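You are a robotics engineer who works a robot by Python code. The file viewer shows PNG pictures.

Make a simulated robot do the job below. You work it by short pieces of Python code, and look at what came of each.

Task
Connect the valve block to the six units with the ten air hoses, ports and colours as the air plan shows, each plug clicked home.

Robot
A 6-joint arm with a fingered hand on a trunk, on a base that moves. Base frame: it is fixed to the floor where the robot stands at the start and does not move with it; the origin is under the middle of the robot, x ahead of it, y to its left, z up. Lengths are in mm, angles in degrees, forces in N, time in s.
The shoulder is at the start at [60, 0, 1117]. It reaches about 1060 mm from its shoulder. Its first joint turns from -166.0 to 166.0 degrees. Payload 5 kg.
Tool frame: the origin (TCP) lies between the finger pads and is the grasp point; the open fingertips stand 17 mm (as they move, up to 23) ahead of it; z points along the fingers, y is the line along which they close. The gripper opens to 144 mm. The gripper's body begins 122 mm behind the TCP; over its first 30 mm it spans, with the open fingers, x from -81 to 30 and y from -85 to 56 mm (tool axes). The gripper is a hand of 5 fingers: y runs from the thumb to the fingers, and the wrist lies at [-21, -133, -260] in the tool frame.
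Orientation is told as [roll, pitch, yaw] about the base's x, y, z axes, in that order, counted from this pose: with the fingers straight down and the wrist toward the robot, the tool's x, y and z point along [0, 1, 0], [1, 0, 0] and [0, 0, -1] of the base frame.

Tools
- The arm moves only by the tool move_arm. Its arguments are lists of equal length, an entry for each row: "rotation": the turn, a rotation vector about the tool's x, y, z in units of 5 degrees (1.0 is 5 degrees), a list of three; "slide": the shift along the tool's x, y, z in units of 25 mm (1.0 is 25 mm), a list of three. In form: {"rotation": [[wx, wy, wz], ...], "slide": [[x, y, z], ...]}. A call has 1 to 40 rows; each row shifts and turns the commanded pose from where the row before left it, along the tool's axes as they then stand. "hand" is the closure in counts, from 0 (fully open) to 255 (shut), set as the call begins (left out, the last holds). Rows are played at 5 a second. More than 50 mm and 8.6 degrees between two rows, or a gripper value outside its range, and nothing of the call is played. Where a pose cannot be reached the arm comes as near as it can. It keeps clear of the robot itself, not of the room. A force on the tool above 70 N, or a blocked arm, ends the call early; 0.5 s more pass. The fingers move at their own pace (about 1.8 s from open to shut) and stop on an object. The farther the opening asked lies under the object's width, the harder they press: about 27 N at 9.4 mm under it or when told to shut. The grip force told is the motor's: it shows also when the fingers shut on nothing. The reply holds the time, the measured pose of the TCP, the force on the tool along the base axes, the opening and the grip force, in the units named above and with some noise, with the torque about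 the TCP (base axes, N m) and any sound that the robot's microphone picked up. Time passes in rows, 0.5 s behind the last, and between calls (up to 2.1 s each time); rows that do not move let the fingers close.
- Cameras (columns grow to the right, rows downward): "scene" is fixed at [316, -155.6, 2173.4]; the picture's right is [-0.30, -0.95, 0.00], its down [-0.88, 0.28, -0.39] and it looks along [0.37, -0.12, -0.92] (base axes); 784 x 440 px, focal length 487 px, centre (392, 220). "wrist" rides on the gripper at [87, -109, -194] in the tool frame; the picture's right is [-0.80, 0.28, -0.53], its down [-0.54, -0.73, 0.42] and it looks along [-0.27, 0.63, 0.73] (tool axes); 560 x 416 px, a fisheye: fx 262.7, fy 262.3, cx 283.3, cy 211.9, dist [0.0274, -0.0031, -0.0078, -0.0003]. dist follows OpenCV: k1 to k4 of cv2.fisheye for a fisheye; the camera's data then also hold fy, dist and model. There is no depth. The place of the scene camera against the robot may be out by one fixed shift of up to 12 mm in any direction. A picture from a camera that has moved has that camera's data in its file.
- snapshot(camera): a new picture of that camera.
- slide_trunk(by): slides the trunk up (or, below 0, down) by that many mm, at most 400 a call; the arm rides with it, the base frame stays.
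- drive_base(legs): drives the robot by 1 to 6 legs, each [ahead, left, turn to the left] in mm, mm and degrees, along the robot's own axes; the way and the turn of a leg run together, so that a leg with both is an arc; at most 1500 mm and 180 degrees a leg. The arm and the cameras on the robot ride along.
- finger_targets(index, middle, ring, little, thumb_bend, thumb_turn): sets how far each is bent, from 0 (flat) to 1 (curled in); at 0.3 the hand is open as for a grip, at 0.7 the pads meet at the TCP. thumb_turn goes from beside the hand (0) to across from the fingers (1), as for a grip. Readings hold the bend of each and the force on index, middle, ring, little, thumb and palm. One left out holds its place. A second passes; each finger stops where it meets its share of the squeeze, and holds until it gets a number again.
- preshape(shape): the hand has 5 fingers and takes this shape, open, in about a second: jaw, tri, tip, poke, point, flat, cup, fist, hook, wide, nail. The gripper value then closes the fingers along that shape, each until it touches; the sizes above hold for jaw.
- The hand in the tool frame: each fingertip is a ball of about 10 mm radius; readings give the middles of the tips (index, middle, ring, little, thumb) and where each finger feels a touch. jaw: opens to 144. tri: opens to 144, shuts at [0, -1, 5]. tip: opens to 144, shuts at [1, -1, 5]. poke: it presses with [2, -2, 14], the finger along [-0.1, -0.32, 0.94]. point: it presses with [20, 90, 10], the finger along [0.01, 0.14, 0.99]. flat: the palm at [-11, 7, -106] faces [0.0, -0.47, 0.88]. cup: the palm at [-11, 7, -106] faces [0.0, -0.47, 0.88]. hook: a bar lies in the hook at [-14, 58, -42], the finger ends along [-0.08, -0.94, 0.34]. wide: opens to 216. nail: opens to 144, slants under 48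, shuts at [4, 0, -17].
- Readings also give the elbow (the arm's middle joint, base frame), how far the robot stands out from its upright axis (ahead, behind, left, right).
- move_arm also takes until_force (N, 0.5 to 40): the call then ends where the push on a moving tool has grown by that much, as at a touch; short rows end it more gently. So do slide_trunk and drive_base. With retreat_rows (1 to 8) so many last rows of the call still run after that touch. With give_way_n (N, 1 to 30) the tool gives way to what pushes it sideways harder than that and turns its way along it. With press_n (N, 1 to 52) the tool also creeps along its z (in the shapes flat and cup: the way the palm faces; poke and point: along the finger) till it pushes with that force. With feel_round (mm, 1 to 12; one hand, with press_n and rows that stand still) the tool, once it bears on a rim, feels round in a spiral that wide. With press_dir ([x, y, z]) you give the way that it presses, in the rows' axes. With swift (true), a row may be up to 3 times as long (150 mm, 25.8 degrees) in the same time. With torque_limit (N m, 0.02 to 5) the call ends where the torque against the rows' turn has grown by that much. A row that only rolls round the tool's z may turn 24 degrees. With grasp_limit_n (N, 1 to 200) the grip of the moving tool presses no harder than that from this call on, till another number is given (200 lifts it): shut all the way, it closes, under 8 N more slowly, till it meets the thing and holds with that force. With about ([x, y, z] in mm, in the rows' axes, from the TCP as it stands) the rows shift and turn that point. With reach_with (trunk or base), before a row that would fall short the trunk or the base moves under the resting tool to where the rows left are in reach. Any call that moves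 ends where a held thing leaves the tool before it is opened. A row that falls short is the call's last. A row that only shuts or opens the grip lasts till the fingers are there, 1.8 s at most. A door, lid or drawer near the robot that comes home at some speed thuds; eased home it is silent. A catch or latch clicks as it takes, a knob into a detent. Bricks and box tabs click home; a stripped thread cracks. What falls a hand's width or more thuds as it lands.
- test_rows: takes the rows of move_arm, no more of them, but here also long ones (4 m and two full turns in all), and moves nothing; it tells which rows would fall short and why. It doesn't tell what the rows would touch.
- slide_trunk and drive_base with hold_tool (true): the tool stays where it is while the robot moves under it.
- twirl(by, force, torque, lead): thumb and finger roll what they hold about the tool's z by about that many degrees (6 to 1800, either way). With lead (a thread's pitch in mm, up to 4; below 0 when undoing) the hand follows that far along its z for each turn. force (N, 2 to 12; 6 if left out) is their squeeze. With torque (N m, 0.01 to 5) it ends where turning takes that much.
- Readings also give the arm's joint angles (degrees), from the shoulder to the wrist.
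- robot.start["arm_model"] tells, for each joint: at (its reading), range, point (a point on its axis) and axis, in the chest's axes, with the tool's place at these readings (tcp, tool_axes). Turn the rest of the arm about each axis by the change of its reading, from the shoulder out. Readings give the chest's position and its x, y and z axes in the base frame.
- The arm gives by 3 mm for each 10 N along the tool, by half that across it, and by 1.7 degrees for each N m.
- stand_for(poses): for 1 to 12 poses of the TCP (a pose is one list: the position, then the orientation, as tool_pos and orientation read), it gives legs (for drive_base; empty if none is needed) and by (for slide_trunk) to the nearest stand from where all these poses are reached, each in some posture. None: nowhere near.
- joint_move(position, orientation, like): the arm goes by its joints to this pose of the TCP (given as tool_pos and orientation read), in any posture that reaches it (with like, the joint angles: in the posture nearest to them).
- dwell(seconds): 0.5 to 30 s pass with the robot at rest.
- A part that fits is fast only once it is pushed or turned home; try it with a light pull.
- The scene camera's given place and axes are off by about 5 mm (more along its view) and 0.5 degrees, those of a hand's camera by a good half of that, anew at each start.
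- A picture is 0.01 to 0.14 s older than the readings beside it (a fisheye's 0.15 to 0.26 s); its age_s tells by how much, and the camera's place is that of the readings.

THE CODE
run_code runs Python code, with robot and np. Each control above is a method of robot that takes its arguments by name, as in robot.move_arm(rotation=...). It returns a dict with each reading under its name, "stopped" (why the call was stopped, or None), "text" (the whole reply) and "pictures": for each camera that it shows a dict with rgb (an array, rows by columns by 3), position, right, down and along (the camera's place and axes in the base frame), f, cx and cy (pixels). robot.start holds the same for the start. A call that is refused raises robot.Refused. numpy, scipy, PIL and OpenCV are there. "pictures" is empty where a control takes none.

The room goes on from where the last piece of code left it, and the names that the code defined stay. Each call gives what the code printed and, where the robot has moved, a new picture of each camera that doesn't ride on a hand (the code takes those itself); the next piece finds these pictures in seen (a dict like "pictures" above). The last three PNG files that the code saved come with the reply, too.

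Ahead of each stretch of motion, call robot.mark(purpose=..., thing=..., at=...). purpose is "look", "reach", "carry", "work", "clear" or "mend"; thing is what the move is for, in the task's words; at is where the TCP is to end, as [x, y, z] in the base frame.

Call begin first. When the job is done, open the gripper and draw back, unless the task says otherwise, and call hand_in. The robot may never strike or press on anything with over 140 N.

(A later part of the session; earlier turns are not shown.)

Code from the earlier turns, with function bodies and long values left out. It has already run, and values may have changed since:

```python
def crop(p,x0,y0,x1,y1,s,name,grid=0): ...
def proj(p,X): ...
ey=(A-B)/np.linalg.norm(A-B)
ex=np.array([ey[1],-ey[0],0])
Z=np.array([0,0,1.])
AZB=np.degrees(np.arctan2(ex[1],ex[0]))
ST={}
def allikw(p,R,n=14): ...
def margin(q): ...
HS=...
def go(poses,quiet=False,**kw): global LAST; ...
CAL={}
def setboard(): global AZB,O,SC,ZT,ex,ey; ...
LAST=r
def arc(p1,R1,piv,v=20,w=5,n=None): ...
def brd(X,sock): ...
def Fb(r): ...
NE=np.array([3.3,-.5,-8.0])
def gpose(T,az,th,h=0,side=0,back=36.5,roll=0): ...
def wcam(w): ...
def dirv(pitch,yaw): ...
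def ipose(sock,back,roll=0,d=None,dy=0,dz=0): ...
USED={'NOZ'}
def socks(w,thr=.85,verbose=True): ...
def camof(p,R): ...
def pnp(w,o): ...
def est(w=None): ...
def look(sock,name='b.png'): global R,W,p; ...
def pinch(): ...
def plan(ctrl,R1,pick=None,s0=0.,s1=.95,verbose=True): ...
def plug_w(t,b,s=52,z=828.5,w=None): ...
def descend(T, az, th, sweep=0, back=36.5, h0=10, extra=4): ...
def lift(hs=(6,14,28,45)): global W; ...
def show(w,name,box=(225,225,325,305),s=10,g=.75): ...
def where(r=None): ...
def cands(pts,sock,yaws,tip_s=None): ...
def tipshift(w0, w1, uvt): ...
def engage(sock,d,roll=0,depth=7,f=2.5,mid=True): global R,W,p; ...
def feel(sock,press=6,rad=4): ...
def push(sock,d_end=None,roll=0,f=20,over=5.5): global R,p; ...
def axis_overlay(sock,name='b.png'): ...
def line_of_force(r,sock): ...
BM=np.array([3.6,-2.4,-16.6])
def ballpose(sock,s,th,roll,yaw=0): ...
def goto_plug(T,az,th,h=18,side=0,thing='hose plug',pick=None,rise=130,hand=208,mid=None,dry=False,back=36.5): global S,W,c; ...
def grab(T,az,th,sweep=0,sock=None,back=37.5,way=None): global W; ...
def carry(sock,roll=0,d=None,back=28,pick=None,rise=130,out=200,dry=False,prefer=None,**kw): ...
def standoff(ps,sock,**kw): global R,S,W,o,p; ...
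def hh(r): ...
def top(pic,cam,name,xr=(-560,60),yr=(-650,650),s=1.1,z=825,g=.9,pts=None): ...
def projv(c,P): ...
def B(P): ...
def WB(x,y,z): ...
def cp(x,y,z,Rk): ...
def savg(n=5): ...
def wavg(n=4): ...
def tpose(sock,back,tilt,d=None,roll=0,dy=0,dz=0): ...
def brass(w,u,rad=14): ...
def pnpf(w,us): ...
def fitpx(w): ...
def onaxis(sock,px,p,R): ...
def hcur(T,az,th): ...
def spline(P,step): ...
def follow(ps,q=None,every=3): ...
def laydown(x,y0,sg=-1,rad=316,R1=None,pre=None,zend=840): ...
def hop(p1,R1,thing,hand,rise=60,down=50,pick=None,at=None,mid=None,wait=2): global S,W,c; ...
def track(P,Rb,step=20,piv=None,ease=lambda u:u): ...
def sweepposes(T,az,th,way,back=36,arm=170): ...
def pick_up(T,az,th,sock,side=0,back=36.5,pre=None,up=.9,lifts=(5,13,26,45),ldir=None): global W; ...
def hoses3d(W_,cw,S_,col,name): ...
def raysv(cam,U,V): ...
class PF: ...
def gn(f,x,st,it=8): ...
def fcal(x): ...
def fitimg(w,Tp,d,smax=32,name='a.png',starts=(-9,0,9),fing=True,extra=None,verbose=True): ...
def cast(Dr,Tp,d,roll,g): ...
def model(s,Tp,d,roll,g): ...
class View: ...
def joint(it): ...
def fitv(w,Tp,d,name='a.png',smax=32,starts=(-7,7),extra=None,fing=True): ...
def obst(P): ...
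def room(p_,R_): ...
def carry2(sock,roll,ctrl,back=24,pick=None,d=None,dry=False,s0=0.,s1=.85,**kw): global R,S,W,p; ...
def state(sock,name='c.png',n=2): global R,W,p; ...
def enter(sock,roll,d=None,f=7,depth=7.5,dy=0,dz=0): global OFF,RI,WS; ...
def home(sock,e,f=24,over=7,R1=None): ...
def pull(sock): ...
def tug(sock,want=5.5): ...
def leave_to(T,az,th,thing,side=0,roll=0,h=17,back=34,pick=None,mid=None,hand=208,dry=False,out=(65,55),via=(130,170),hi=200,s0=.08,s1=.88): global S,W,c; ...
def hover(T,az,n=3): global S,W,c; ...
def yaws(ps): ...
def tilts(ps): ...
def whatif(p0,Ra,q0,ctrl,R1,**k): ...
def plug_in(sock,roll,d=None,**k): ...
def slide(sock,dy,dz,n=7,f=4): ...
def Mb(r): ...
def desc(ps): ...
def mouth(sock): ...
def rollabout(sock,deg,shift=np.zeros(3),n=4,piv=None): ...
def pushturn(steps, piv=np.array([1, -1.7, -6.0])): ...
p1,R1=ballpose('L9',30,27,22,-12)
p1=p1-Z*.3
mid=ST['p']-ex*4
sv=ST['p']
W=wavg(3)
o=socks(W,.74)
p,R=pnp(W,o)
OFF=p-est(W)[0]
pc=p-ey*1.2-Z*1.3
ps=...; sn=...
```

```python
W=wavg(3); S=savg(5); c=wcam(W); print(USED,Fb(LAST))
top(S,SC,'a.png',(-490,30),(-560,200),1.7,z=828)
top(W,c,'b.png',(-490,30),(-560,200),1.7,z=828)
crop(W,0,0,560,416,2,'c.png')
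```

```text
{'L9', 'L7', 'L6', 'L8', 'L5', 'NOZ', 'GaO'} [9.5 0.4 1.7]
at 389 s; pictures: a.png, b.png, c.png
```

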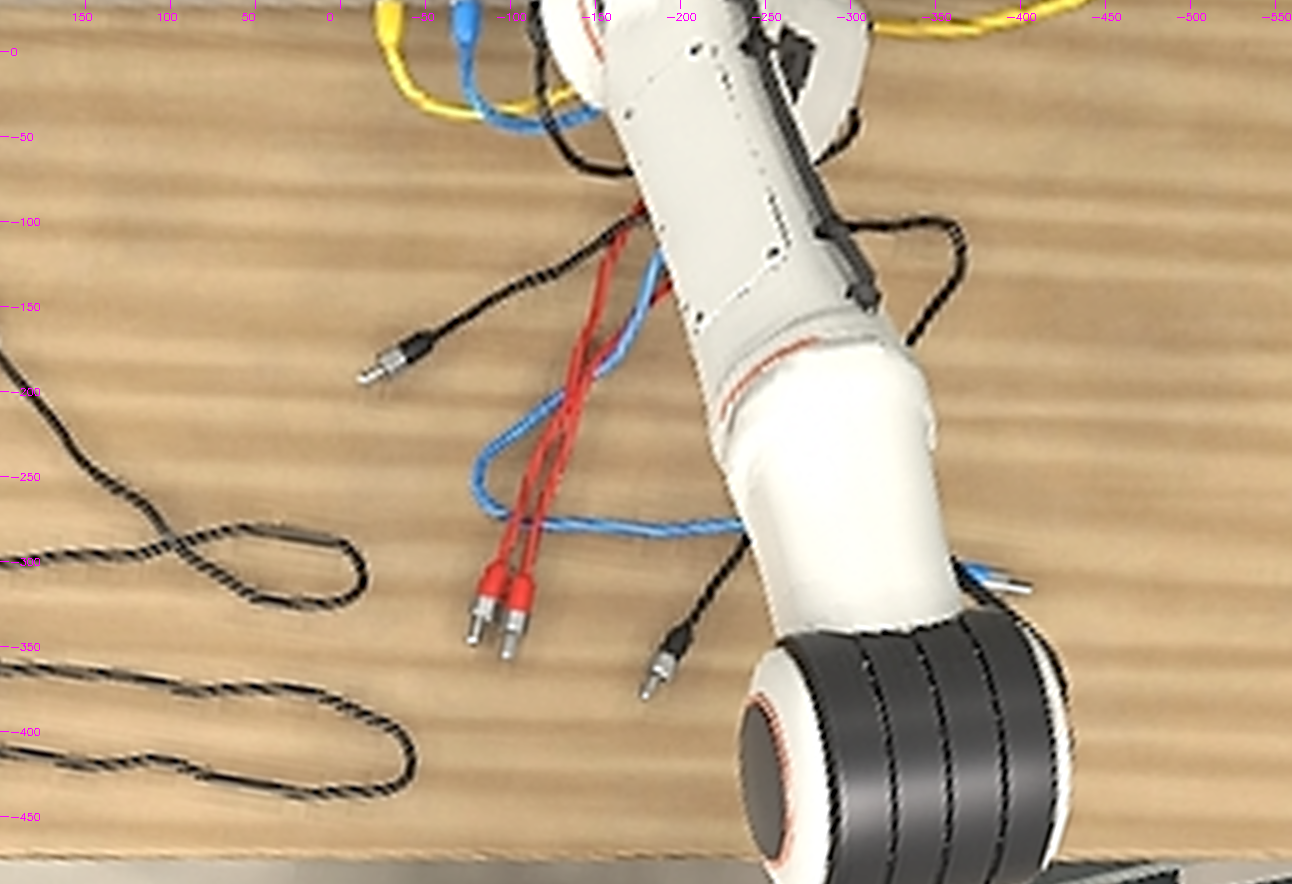

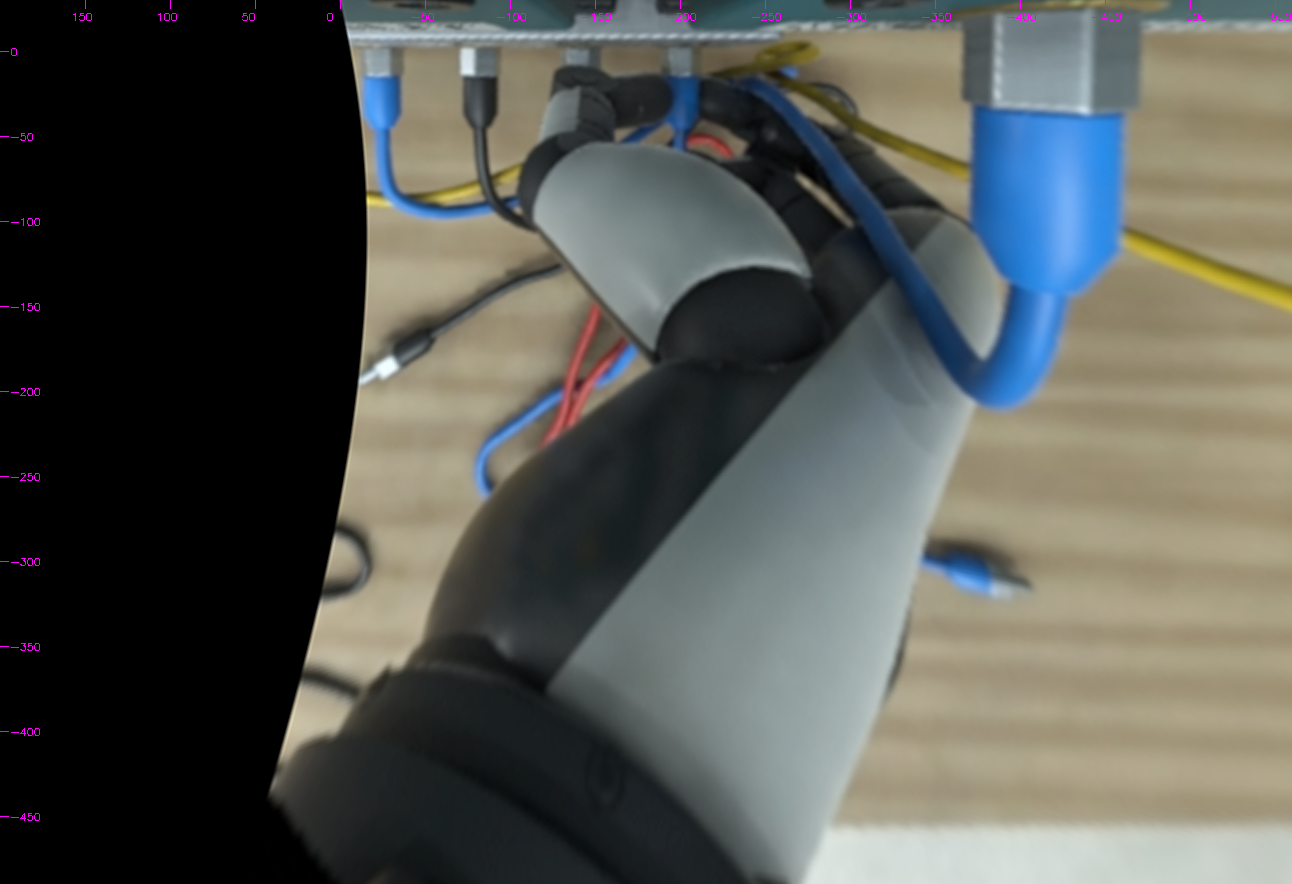

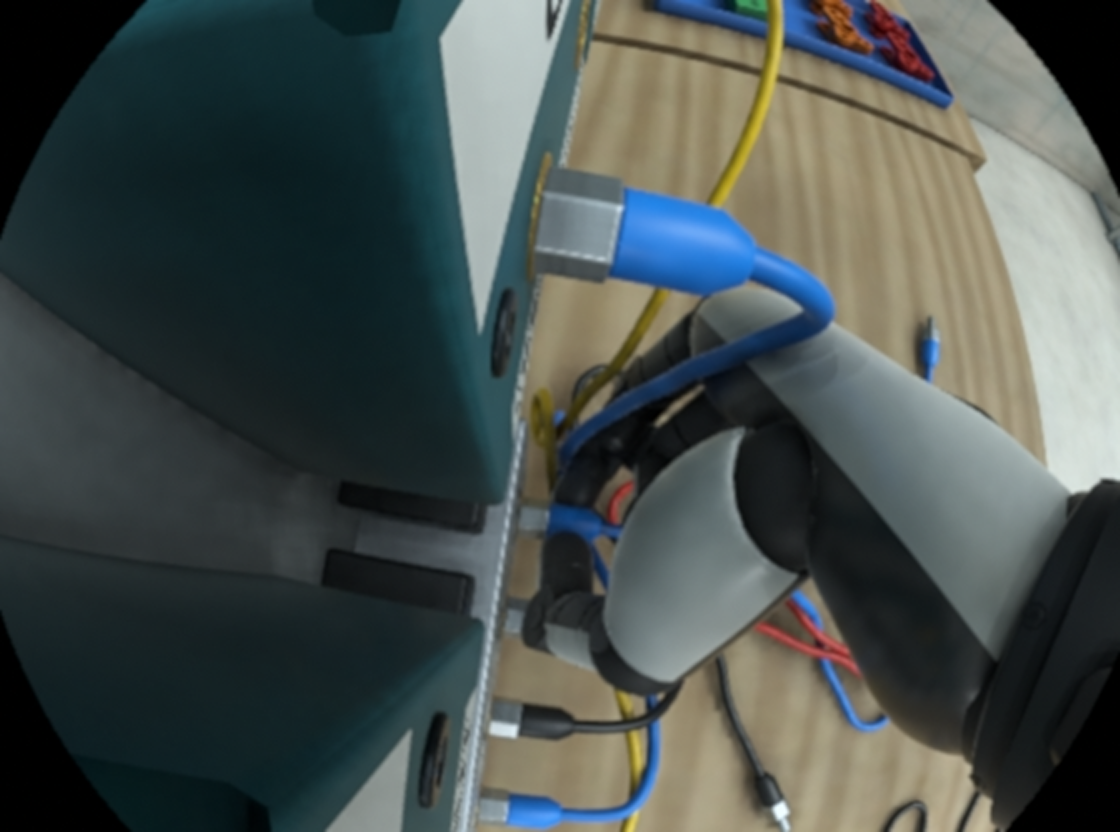

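```python
top(S,SC,'a.png',(-240,-130),(-90,20),8,z=829); top(W,c,'b.png',(-240,-130),(-90,20),8,z=829)
ST['p'],ST['R']=est(W)[0]+OFF-ex*2.5,est(W)[1]
T=WB(-194,-10.5,829); az=AZB+121
print([(q.round().tolist(),round(margin(q))) for q in allikw(*gpose(T,az,28),20)])
leave_to(T,az,28,'black hose plug',h=17,back=35,dry=True,out=(50,65),via=(110,190),hi=150)
TIP=np.array([37.5,-1,2.]); DIR=dirv(15,1)
print([(q.round().tolist(),round(margin(q))) for q in allikw(*ipose('GaS',-20,13),20)],room(*ipose('GaS',-20,13)))
```

```text
[([10.0, 43.0, 101.0, 63.0, 48.0, -98.0], 46), ([10.0, 43.0, 101.0, -92.0, -48.0, 107.0], 46)]
  end [ 10.  41. 102.  61.  49. -96.] rows 24 clear (-8, 0, 0) margin 44 turn 144 of 133 max tilt 42
  end [ 10.  41. 102. -93. -49. 109.] rows 22 clear (-8, 0, 0) margin 21 turn 134 of 133 max tilt 31
   [[-31, -188, 906], [-96, -182, 945], [-135, -161, 963], [-159, -132, 967], [-172, -100, 958], [-177, -70, 936], [-177, -47, 896], [-176, -40, 834]]
   [[-31, -188, 906], [-95, -183, 945], [-132, -163, 962], [-155, -138, 967], [-168, -112, 963], [-175, -85, 949], [-177, -60, 924], [-176, -42, 875]]
[([7.0, 36.0, 66.0, -49.0, 79.0, 83.0], 64), ([7.0, 36.0, 66.0, 176.0, -79.0, -53.0], -12)] [ 18. 102.  89.  65.  34.  68.   8.  68.  62.  28.  21.   6.  14.]
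at 389 s; pictures: a.png, b.png
```

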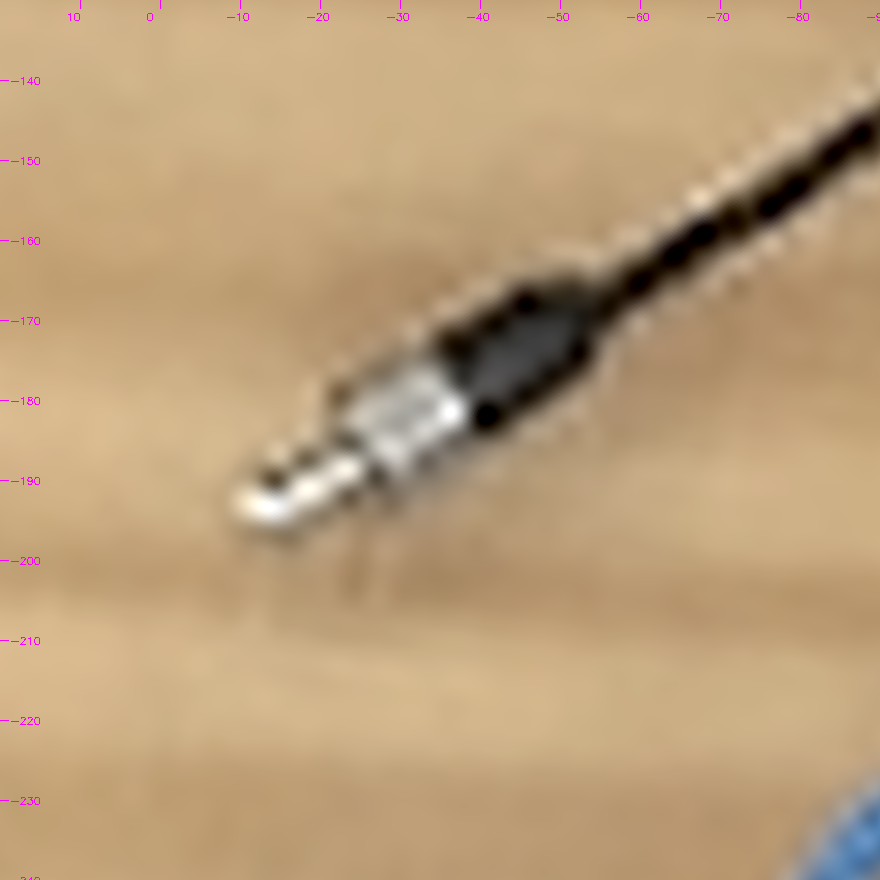

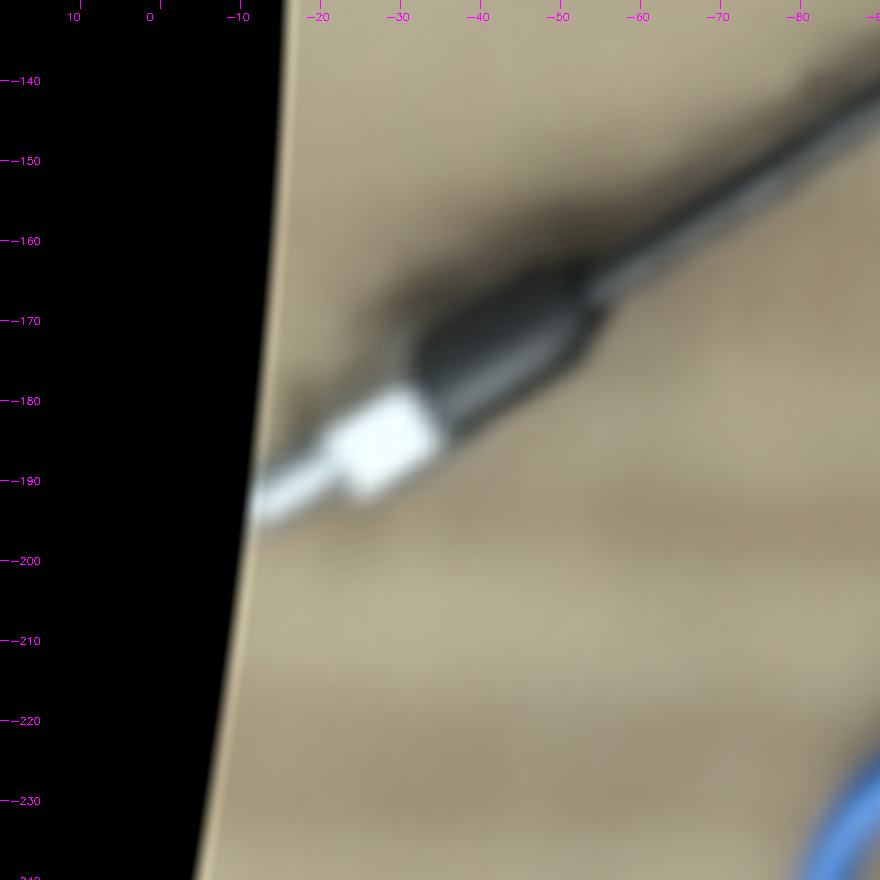

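```python
T=WB(-193.5,-9.8,829); az=AZB+121
leave_to(T,az,28,'black hose plug',h=14,back=35,out=(45,75),via=(110,240),hi=130,pick=lambda q:q[4]>0,s0=.12)
```

```text
end [ 10.  41. 102.  62.  49. -97.] rows 25 clear (-8, 0, 0) margin 44 turn 145 of 133 max tilt 43
   [[-32, -187, 904], [-111, -182, 942], [-153, -162, 957], [-174, -138, 960], [-185, -113, 955], [-187, -88, 942], [-184, -65, 922], [-179, -46, 888], [-175, -39, 831]]
  test: every row is in reach
t 396.2 stop None p [732.2, -332.0, 832.0] F [-0.9, -1.2, 0.5] w 26.7 0.0 q [10, 41, 102, 62, 48, -96] tr 1117.1 {"joints allow a turn about the tool's z of": [30.0, -80.0]}
   meas-cmd [-0.22  0.21  1.09] [-0.22  0.02 -0.3 ]
at 396 s; pictures: scene, a.png, b.png, c.png
```

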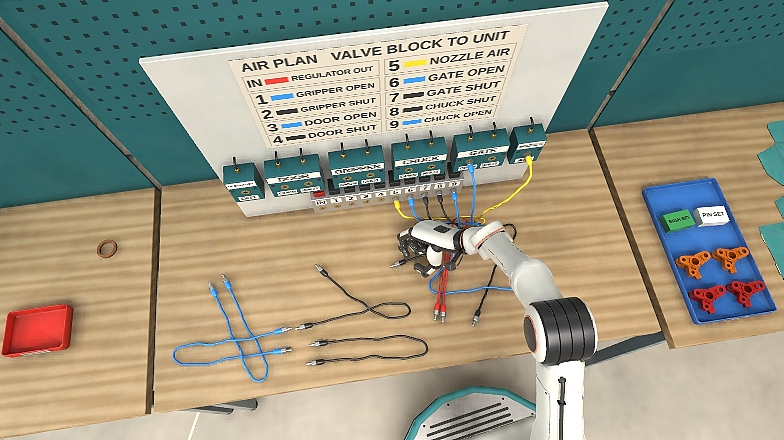

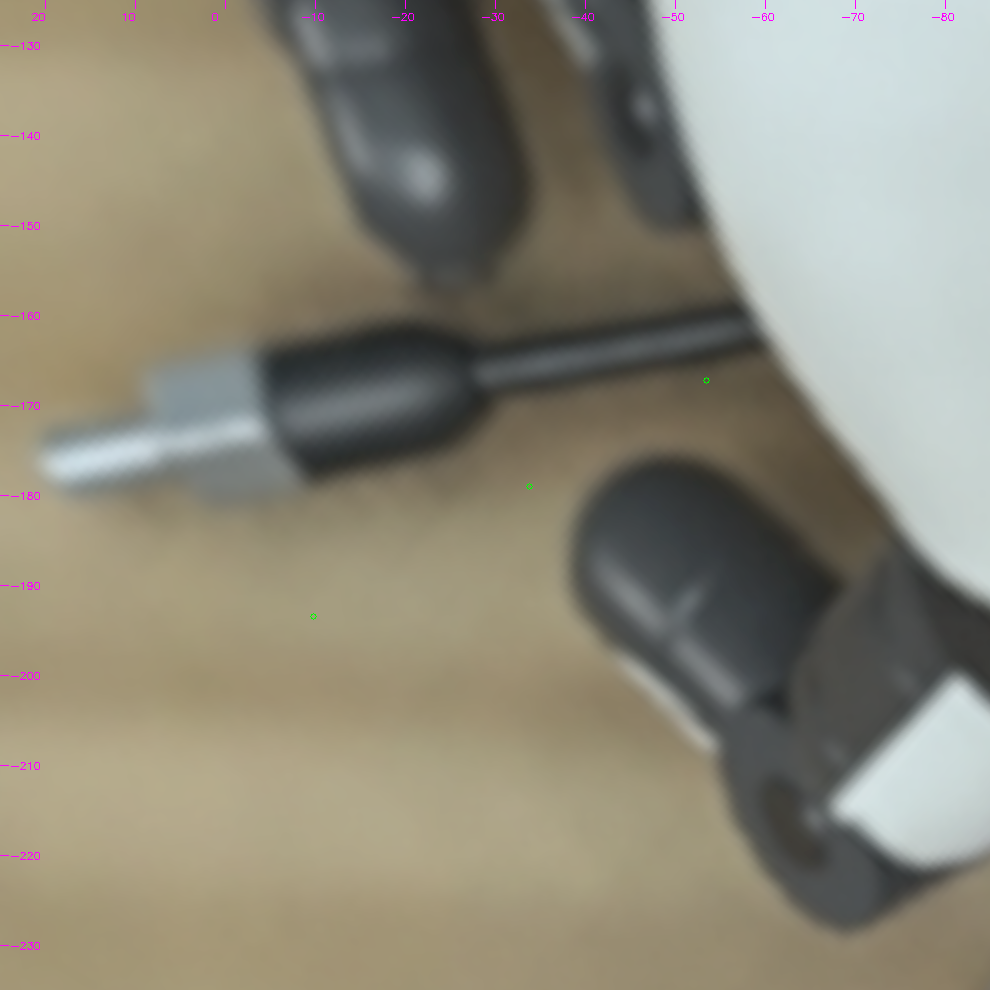

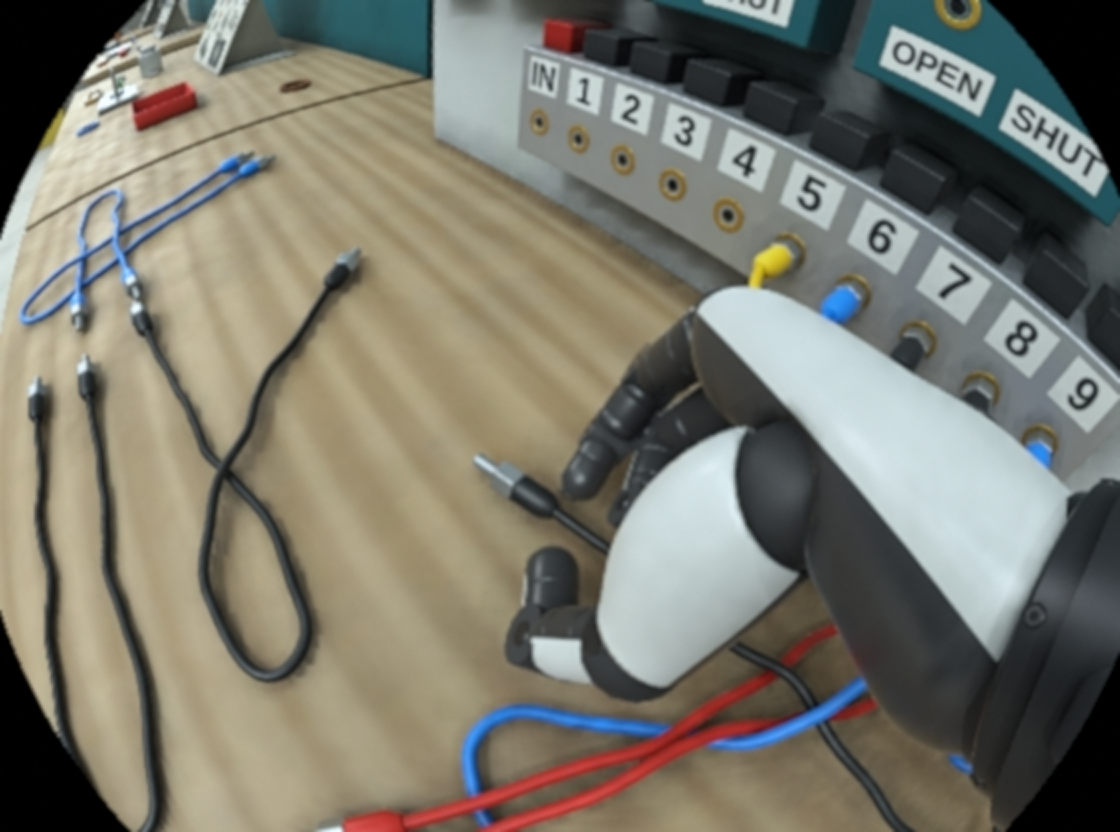

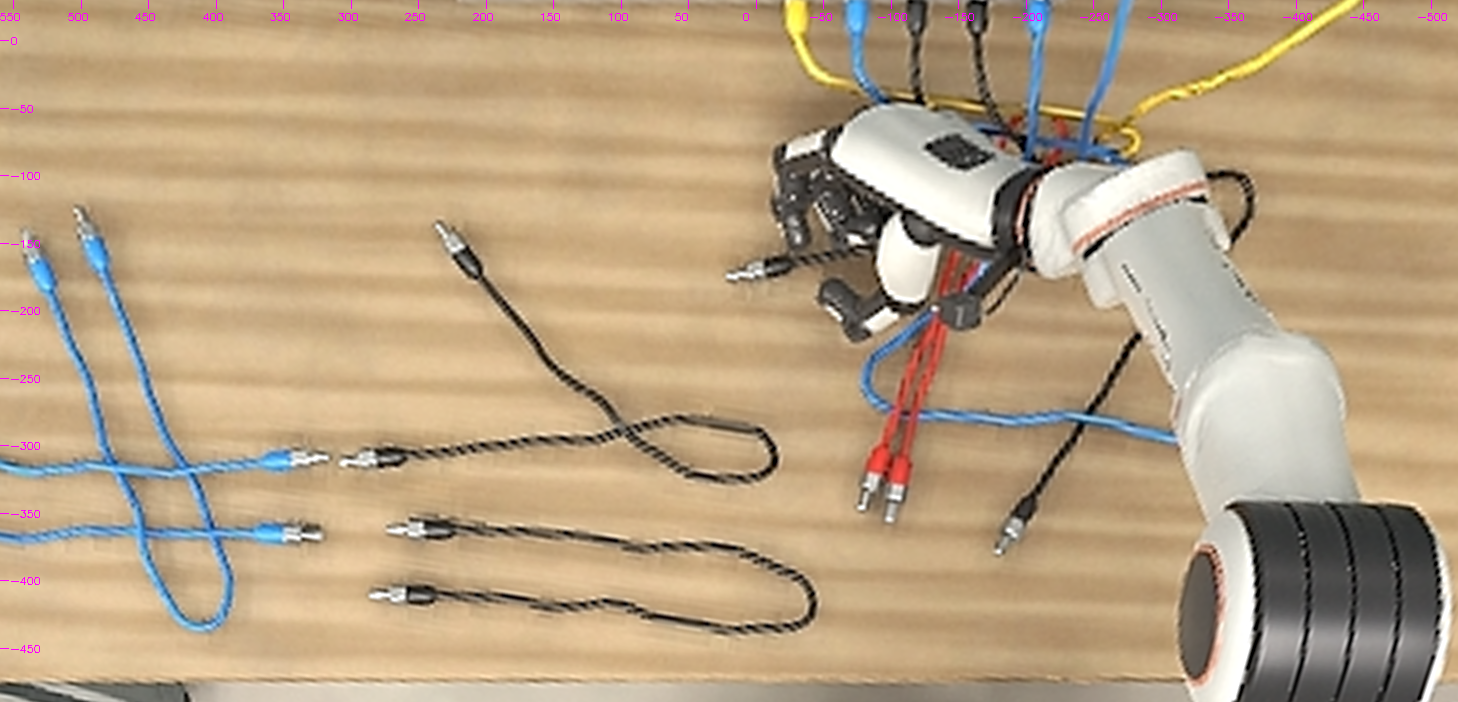

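```python
o=socks(W,.74)
T=WB(-176.7,20.5,829); az=AZB+101.3
pre=arc(*gpose(T,az,28,9,0,34.5),NE,n=5)+[gpose(T,az,28,5,0,34.5)]
robot.mark(purpose='reach',thing='black hose plug',at=gpose(T,az,28,0,0,34.5)[0].round().tolist())
print(pick_up(T,az,28,'GaS',side=0,back=34.5,pre=pre))
```

```text
LIN [0.8 0.5] 0.95;  L1 [0.9 0.6] 0.96;  L2 [0.9 0.8] 0.96;  L3 [1.1 0.8] 0.93;  L4 [1.2 1.2] 0.91;
touch h -1.0 [0.8, 1.0, 0.0] [[-2.9, 16.7, -7.5], None, None, None, None] True
t 400.9 stop None p [741.6, -306.9, 816.6] F [-0.7, 0.5, 2.1] w 8.5 15.9 q [4, 38, 112, 97, 32, -104] tr 1117.1 {'mean force': [-0.05, 0.03, 1.63], 'touch': [[4.6, 6.4, -10.7], None, None, None, [5.3, -10.3, -10.9]], "joints allow a turn about the tool's z of": [20.0, -100.0]}
   meas-cmd [ 1.4  0.  -0.2] [-0.11  0.2  -0.1 ]
[[5.3, 12.6, -16.0], [3.4, -17.3, -18.2]] [10.2, 0.0, 0.0, 0.0, 9.1, 0.0]
t 402.2 stop None p [742.1, -306.3, 860.7] F [-0.2, -0.3, -0.5] w 6.5 12.6 q [4, 32, 113, 89, 31, -94] tr 1117.0 {'touch': [[6.7, 5.9, -9.7], None, None, None, [6.1, -9.5, -9.4]], "joints allow a turn about the tool's z of": [10.0, -100.0]}
   meas-cmd [ 0.67  1.39 -1.49] [-0.04  0.16 -0.03]
[[5.3, 12.6, -16.0], [4.2, -15.8, -18.1]] [10.7, 0.0, 0.0, 0.1, 10.7, 0.1]
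True
at 402 s; pictures: scene, a.png, b.png, c.png
```

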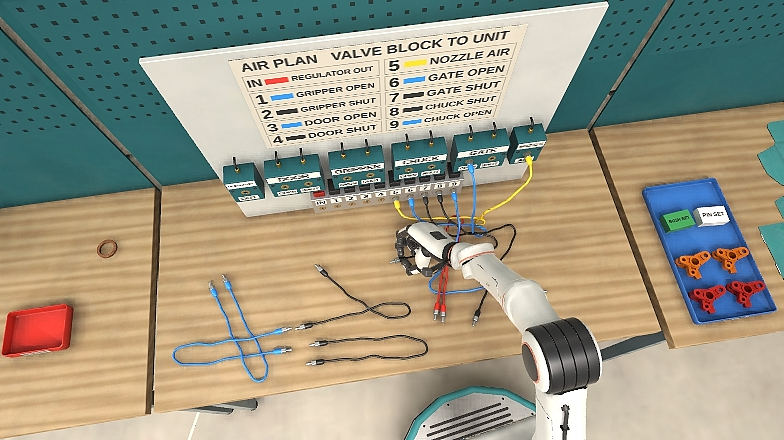

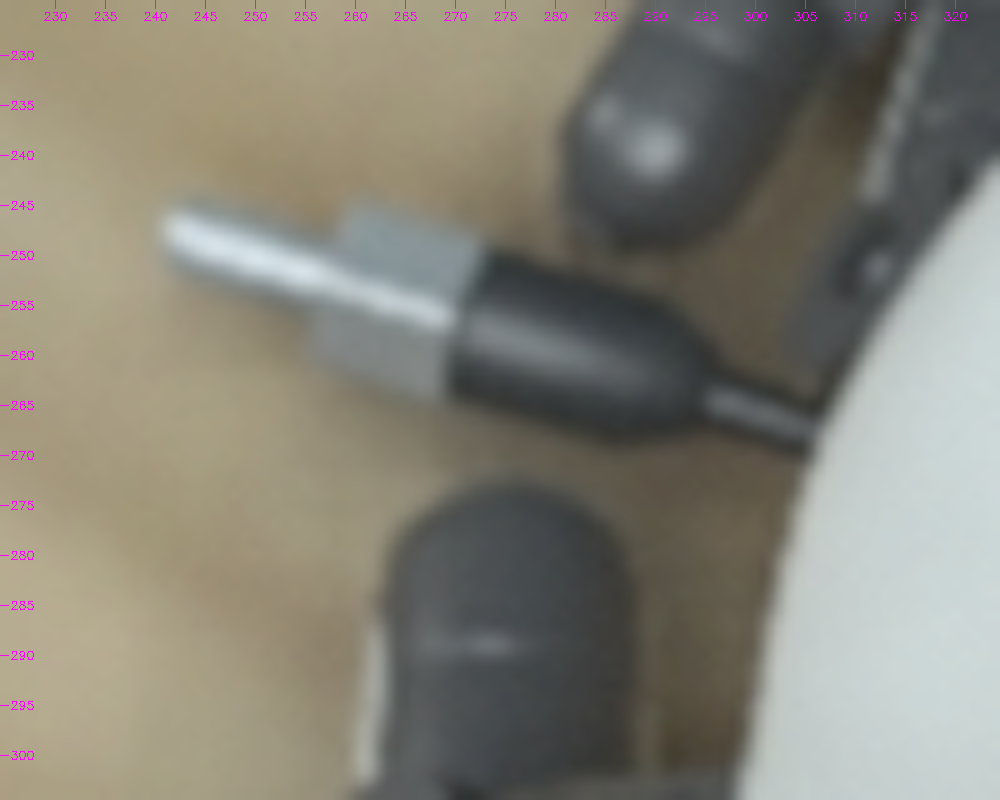

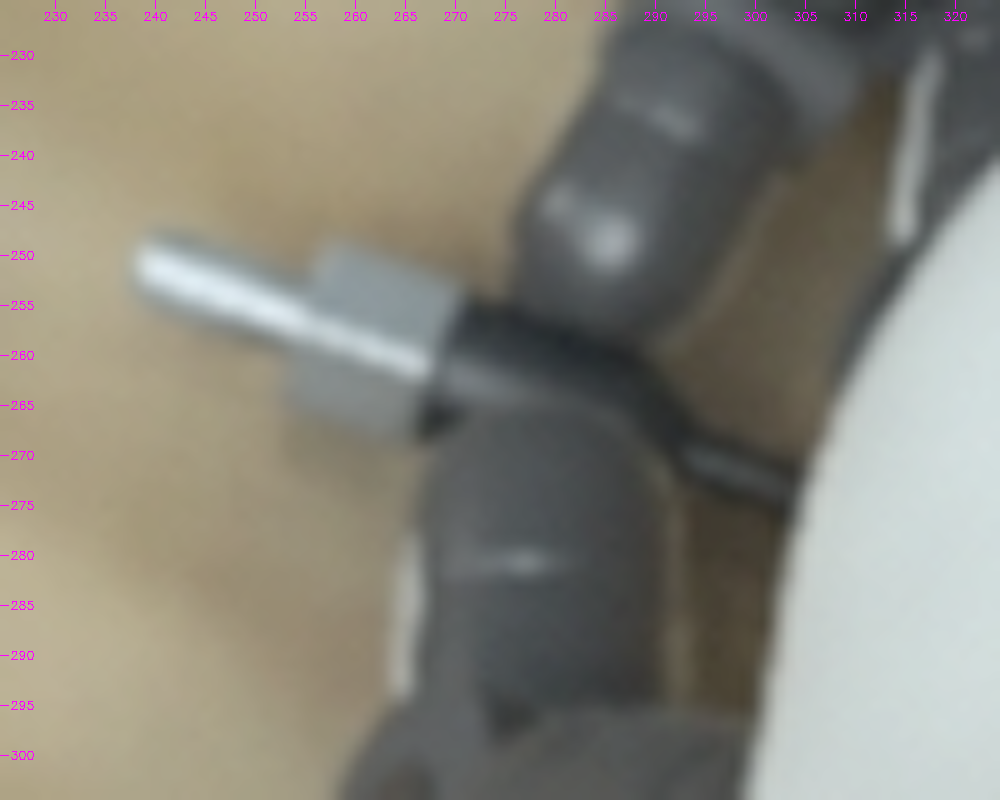

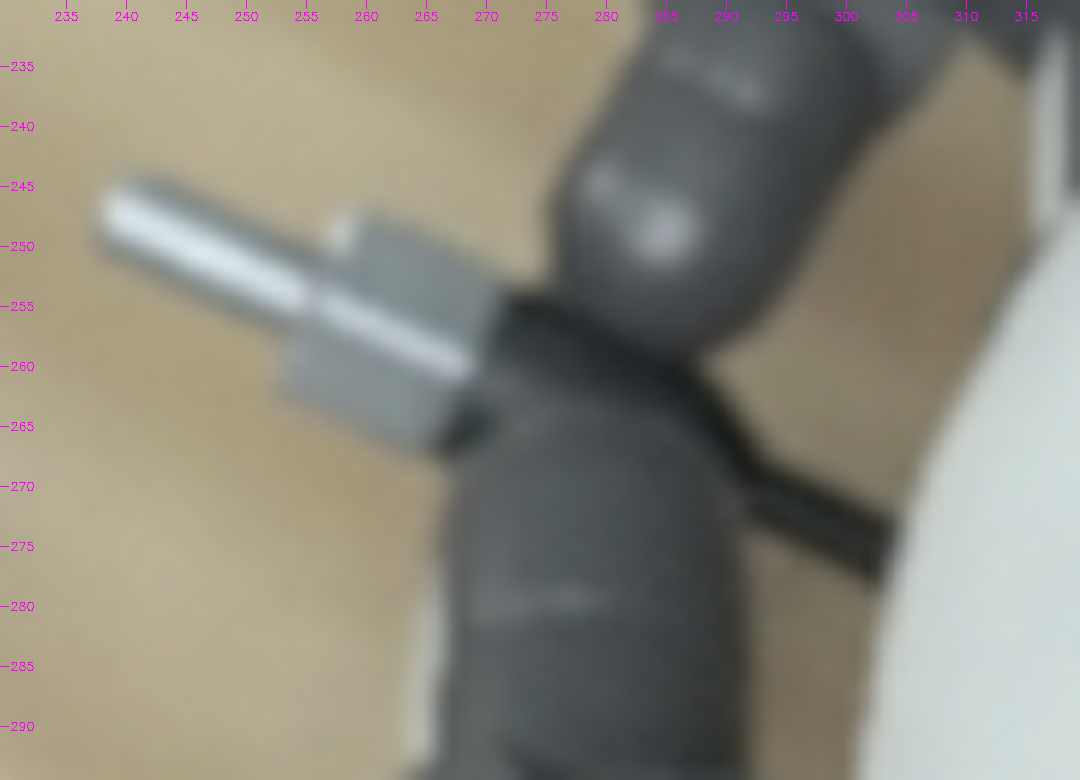

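```python
W=wavg(3)
TIP,DIR=fitv(W,np.array([39,-2,2.]),dirv(20,0)); print(TIP,DIR)
for ro in (12,18,24):
    p1,R1=ipose('GaS',-22,ro,dirv(16,0)); print(ro,room(p1,R1),B(p1+R1@HS[0,:3]).round())
carry2('GaS',18,lambda p0,p1:[p0+Z*70,WB(-230,-110,1020),WB(-220,-260,1050),p1-ex*60],pick=lambda q:q[4]>0,d=dirv(17,0),dry=True)
```

```text
rms 4.25 tip [41.1 -3.3 -0.7] pitch 11.7 yaw -1.7 pinch at 38.9
  rms 4.27 tip [39.8 -2.   1.5] pitch 17.5 yaw 1.3 pinch at 38.9
  rms 4.28 tip [39.7 -2.   1.3] pitch 17.7 yaw 1.5 pinch at 38.9
[40.45 -2.67  0.31] [ 0.97 -0.    0.25]
12 [ 20. 104.  91.  65.  33.  69.  10.  69.  63.  29.  19.   7.  14.] [  13. -215. 1286.]
18 [ 20. 104.  91.  65.  32.  68.   9.  65.  61.  29.  20.   7.  14.] [  13. -237. 1291.]
24 [ 20. 104.  91.  65.  30.  67.   9.  60.  60.  29.  22.   7.  14.] [  13. -261. 1294.]
  end [  9.  27.  80. -42.  70.  87.] rows 21 clear (35, 198, 11) margin 33 turn 113 of 101 max tilt 46
  home [  9.  35.  68. -43.  75.  83.] True [[-171, -13, 872], [-178, -29, 911], [-188, -58, 945], [-195, -91, 972], [-198, -124, 994], [-196, -158, 1012], [-188, -191, 1028], [-173, -222, 1040], [-149, -249, 1049], [-105, -270, 1057], [-63, -275, 1058]]
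NOT MOVED
at 402 s; pictures: a.png
```

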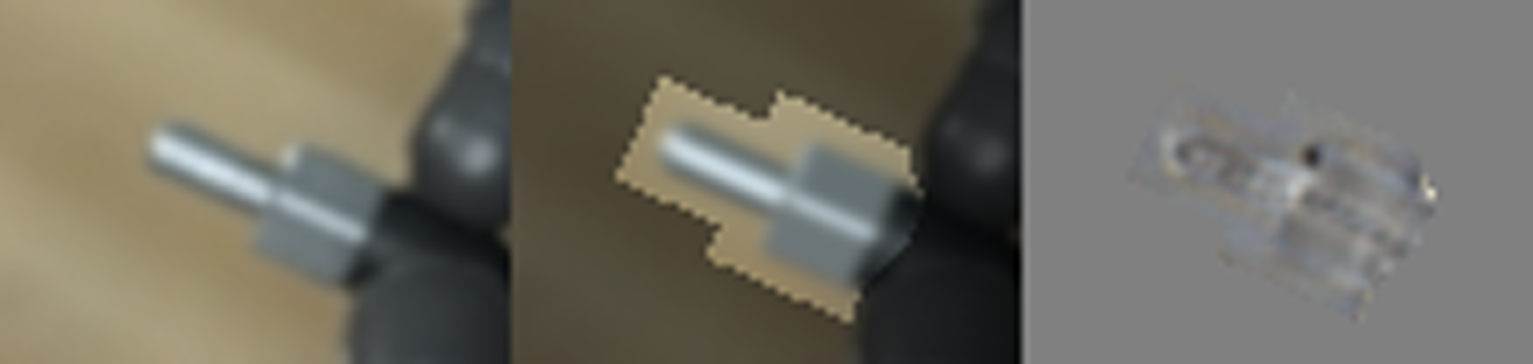

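```python
carry2('GaS',19,lambda p0,p1:[p0+Z*70,WB(-230,-110,1010),WB(-210,-260,1045),p1-ex*60],pick=lambda q:q[4]>0,d=dirv(15,0),hand=255)
T2,D2=fitv(W,TIP,DIR,starts=(-8,-4,5)); print(T2,D2,brd(p+R@T2,'GaS'))
```

```text
end [ 10.  28.  78. -41.  73.  83.] rows 20 clear (34, 198, 11) margin 33 turn 113 of 101 max tilt 46
  home [ 10.  37.  65. -42.  79.  79.] True [[-171, -13, 872], [-179, -31, 912], [-188, -62, 946], [-194, -97, 972], [-195, -134, 994], [-191, -170, 1013], [-180, -204, 1029], [-161, -234, 1042], [-132, -259, 1052], [-78, -275, 1059]]
  test: every row is in reach
t 406.7 stop None p [808.3, -583.1, 1058.6] F [0.2, 1.1, -0.6] w 5.1 27.1 q [10, 29, 77, -41, 75, 82] tr 1117.1 {'touch': [[3.2, 5.4, -9.8], None, None, None, [2.0, -8.0, -8.5]], "joints allow a turn about the tool's z of": [50.0, -50.0]}
   meas-cmd [ 0.43 -0.44 -0.92] [0.08 0.56 0.19]
[[5.1, 12.0, -15.9], [4.2, -15.8, -18.1]] [23.7, 0.0, 0.1, 0.1, 23.0, 0.0]
pnp 2 [ 0.45 -1.63 -0.09 -0.02  0.01  0.05] rms 0.04
  rms 5.26 tip [40.8 -2.2 -0.1] pitch 13.9 yaw 1.2 pinch at 39.2
  rms 5.26 tip [40.8 -2.1  0.2] pitch 13.6 yaw 1.1 pinch at 39.1
  rms 5.27 tip [41.  -2.4 -0.5] pitch 13.3 yaw 1.0 pinch at 39.2
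  rms 5.29 tip [41.  -2.4 -0.6] pitch 12.9 yaw 1.0 pinch at 39.0
[40.89 -2.26 -0.21] [0.97 0.02 0.23] [-22.01  -3.04  -0.08]
at 407 s; pictures: scene, b.png, c.png, a.png
```

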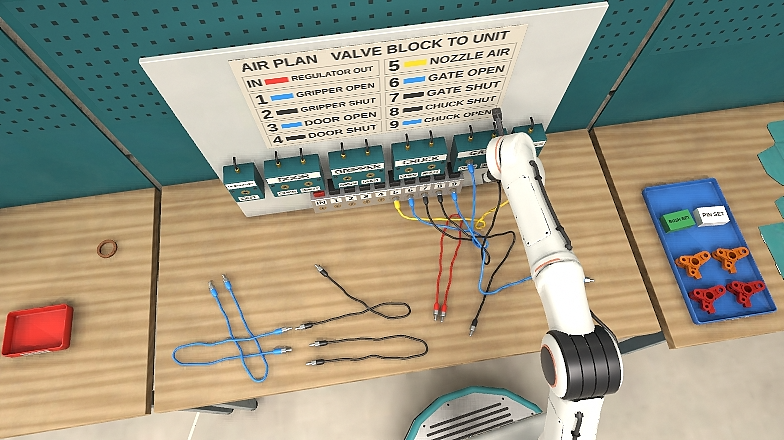

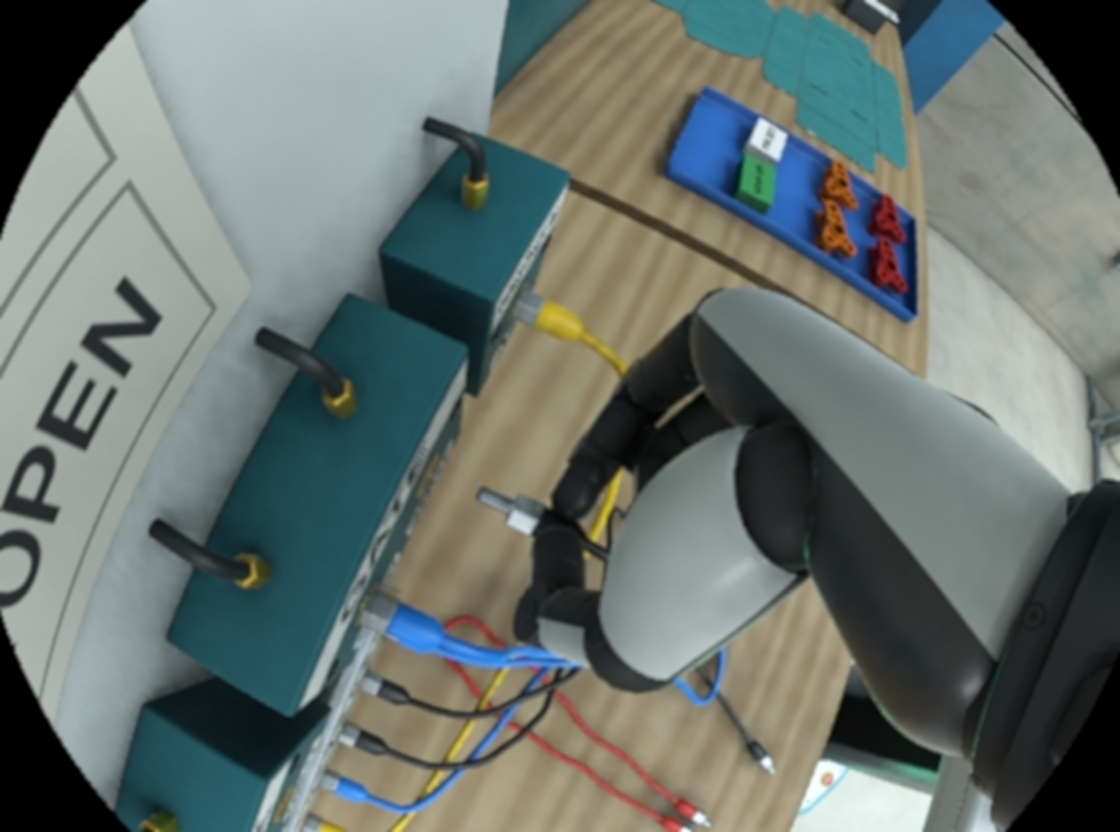

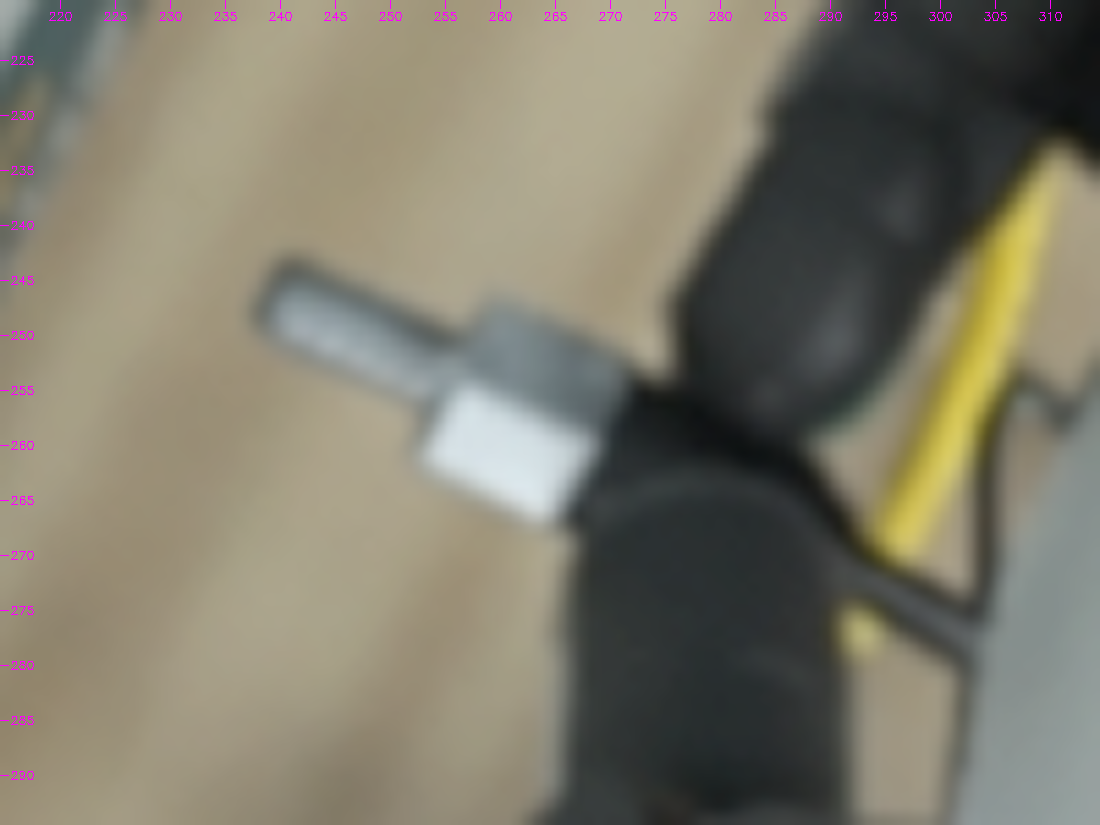

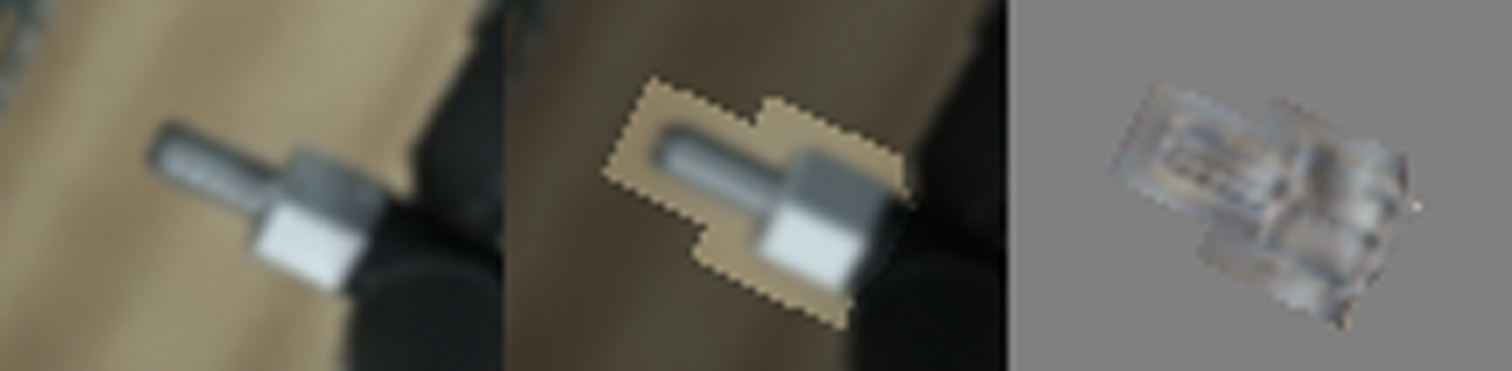

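```python
TIP,DIR=T2,D2
o=socks(W,.74); c=camof(p,R); print(o,proj(c,CAL['P']['GaS']),proj(c,CAL['P']['GaO']-ex*13),proj(c,CAL['P']['NOZ']-ex*13))
show(W,'c.png',(170,200,260,330),8,g=.8)
print(room(*ipose('GaS',-22,19)))
```

```text
CS [0.  1.6] 0.85;  GaS [0.  1.9] 0.84;
{'CS': (np.float64(141.5186792854049), np.float64(401.69869618562007)), 'GaS': (np.float64(213.51990664133083), np.float64(237.78490204591213))} [213.48 237.74] [197.34 308.89] [271.03 155.88]
[14. 96. 85. 62. 30. 66.  5. 62. 59. 28. 20.  5. 14.]
at 407 s; pictures: c.png
```

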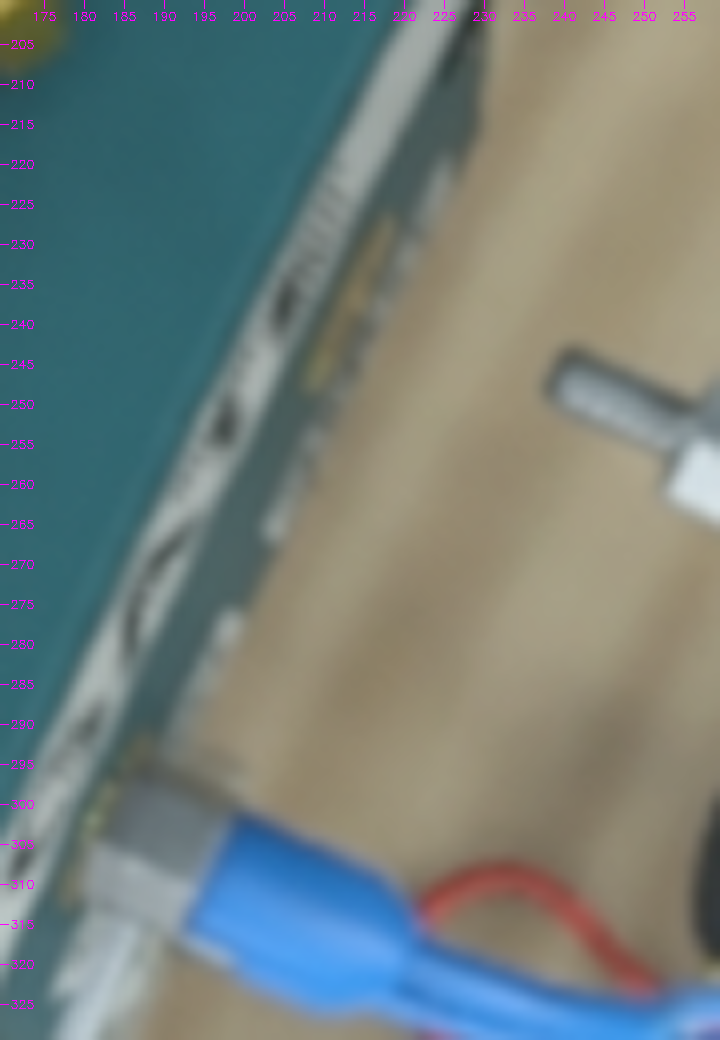

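```python
def tug(sock,want=6):
    F=Fb(LAST)[0]; d=min(18,max(0,-F)/1.85+(want-max(F,0))/2.6); p0=ST['p'].copy(); R_=ST['R']
    if LAST['stopped']: d=min(d,6)
    r=go([(p0-ex*d*k,R_) for k in (.4,.75,1)],quiet=True); F=Fb(r)[0]; print('pull',F)
    if F>2.5: USED.add(sock)
    return F
def home2(sock,e,f=30,over=11,yaw=-5):
    Lh=16-e[0]+over; n=int(np.ceil(Lh/2.8)); piv=TIP-DIR*38; s0=max(0,9-e[0]); st=[]
    for i in range(1,n+1):
        s=Lh*i/n; k=min(1,max(0,s-s0)/13); st.append((s,.4*k,0,0,yaw*k,0))
    go(pushturn(st,piv),until_force=f,quiet=True); print(LAST['stopped'] and LAST['stopped'][:18])
    sn='snap' in str(LAST.get('heard','')); e=state(sock); print(mouth(sock),LAST['finger forces'],LAST.get('touch'))
    return sn,e
def plug_in(sock,roll,d=None,**k):
    e=enter(sock,roll,d,**k); print(mouth(sock))
    if LAST['stopped'] and e[0]<4.5: print('ON THE RIM'); return False
    sn,e=home2(sock,e-np.array([1.,0,0]))
    if not sn: print('NO SNAP'); return False
    F=pull(sock); return F>2.5
print(plug_in('GaS',19,dirv(14,1),dz=-.6))
```

```text
stopped in row 9: 
tip [ 2.12 -0.45 -0.16] F [-0.9 -0.  -1.2] grip 5.0 27.1 [[5.1, 12.0, -15.9], [4.2, -15.8, -18.1]] heard None shift [1.  0.2]
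[ -28. -120.  -50.]
ON THE RIM
False
at 409 s; pictures: scene, c.png
```

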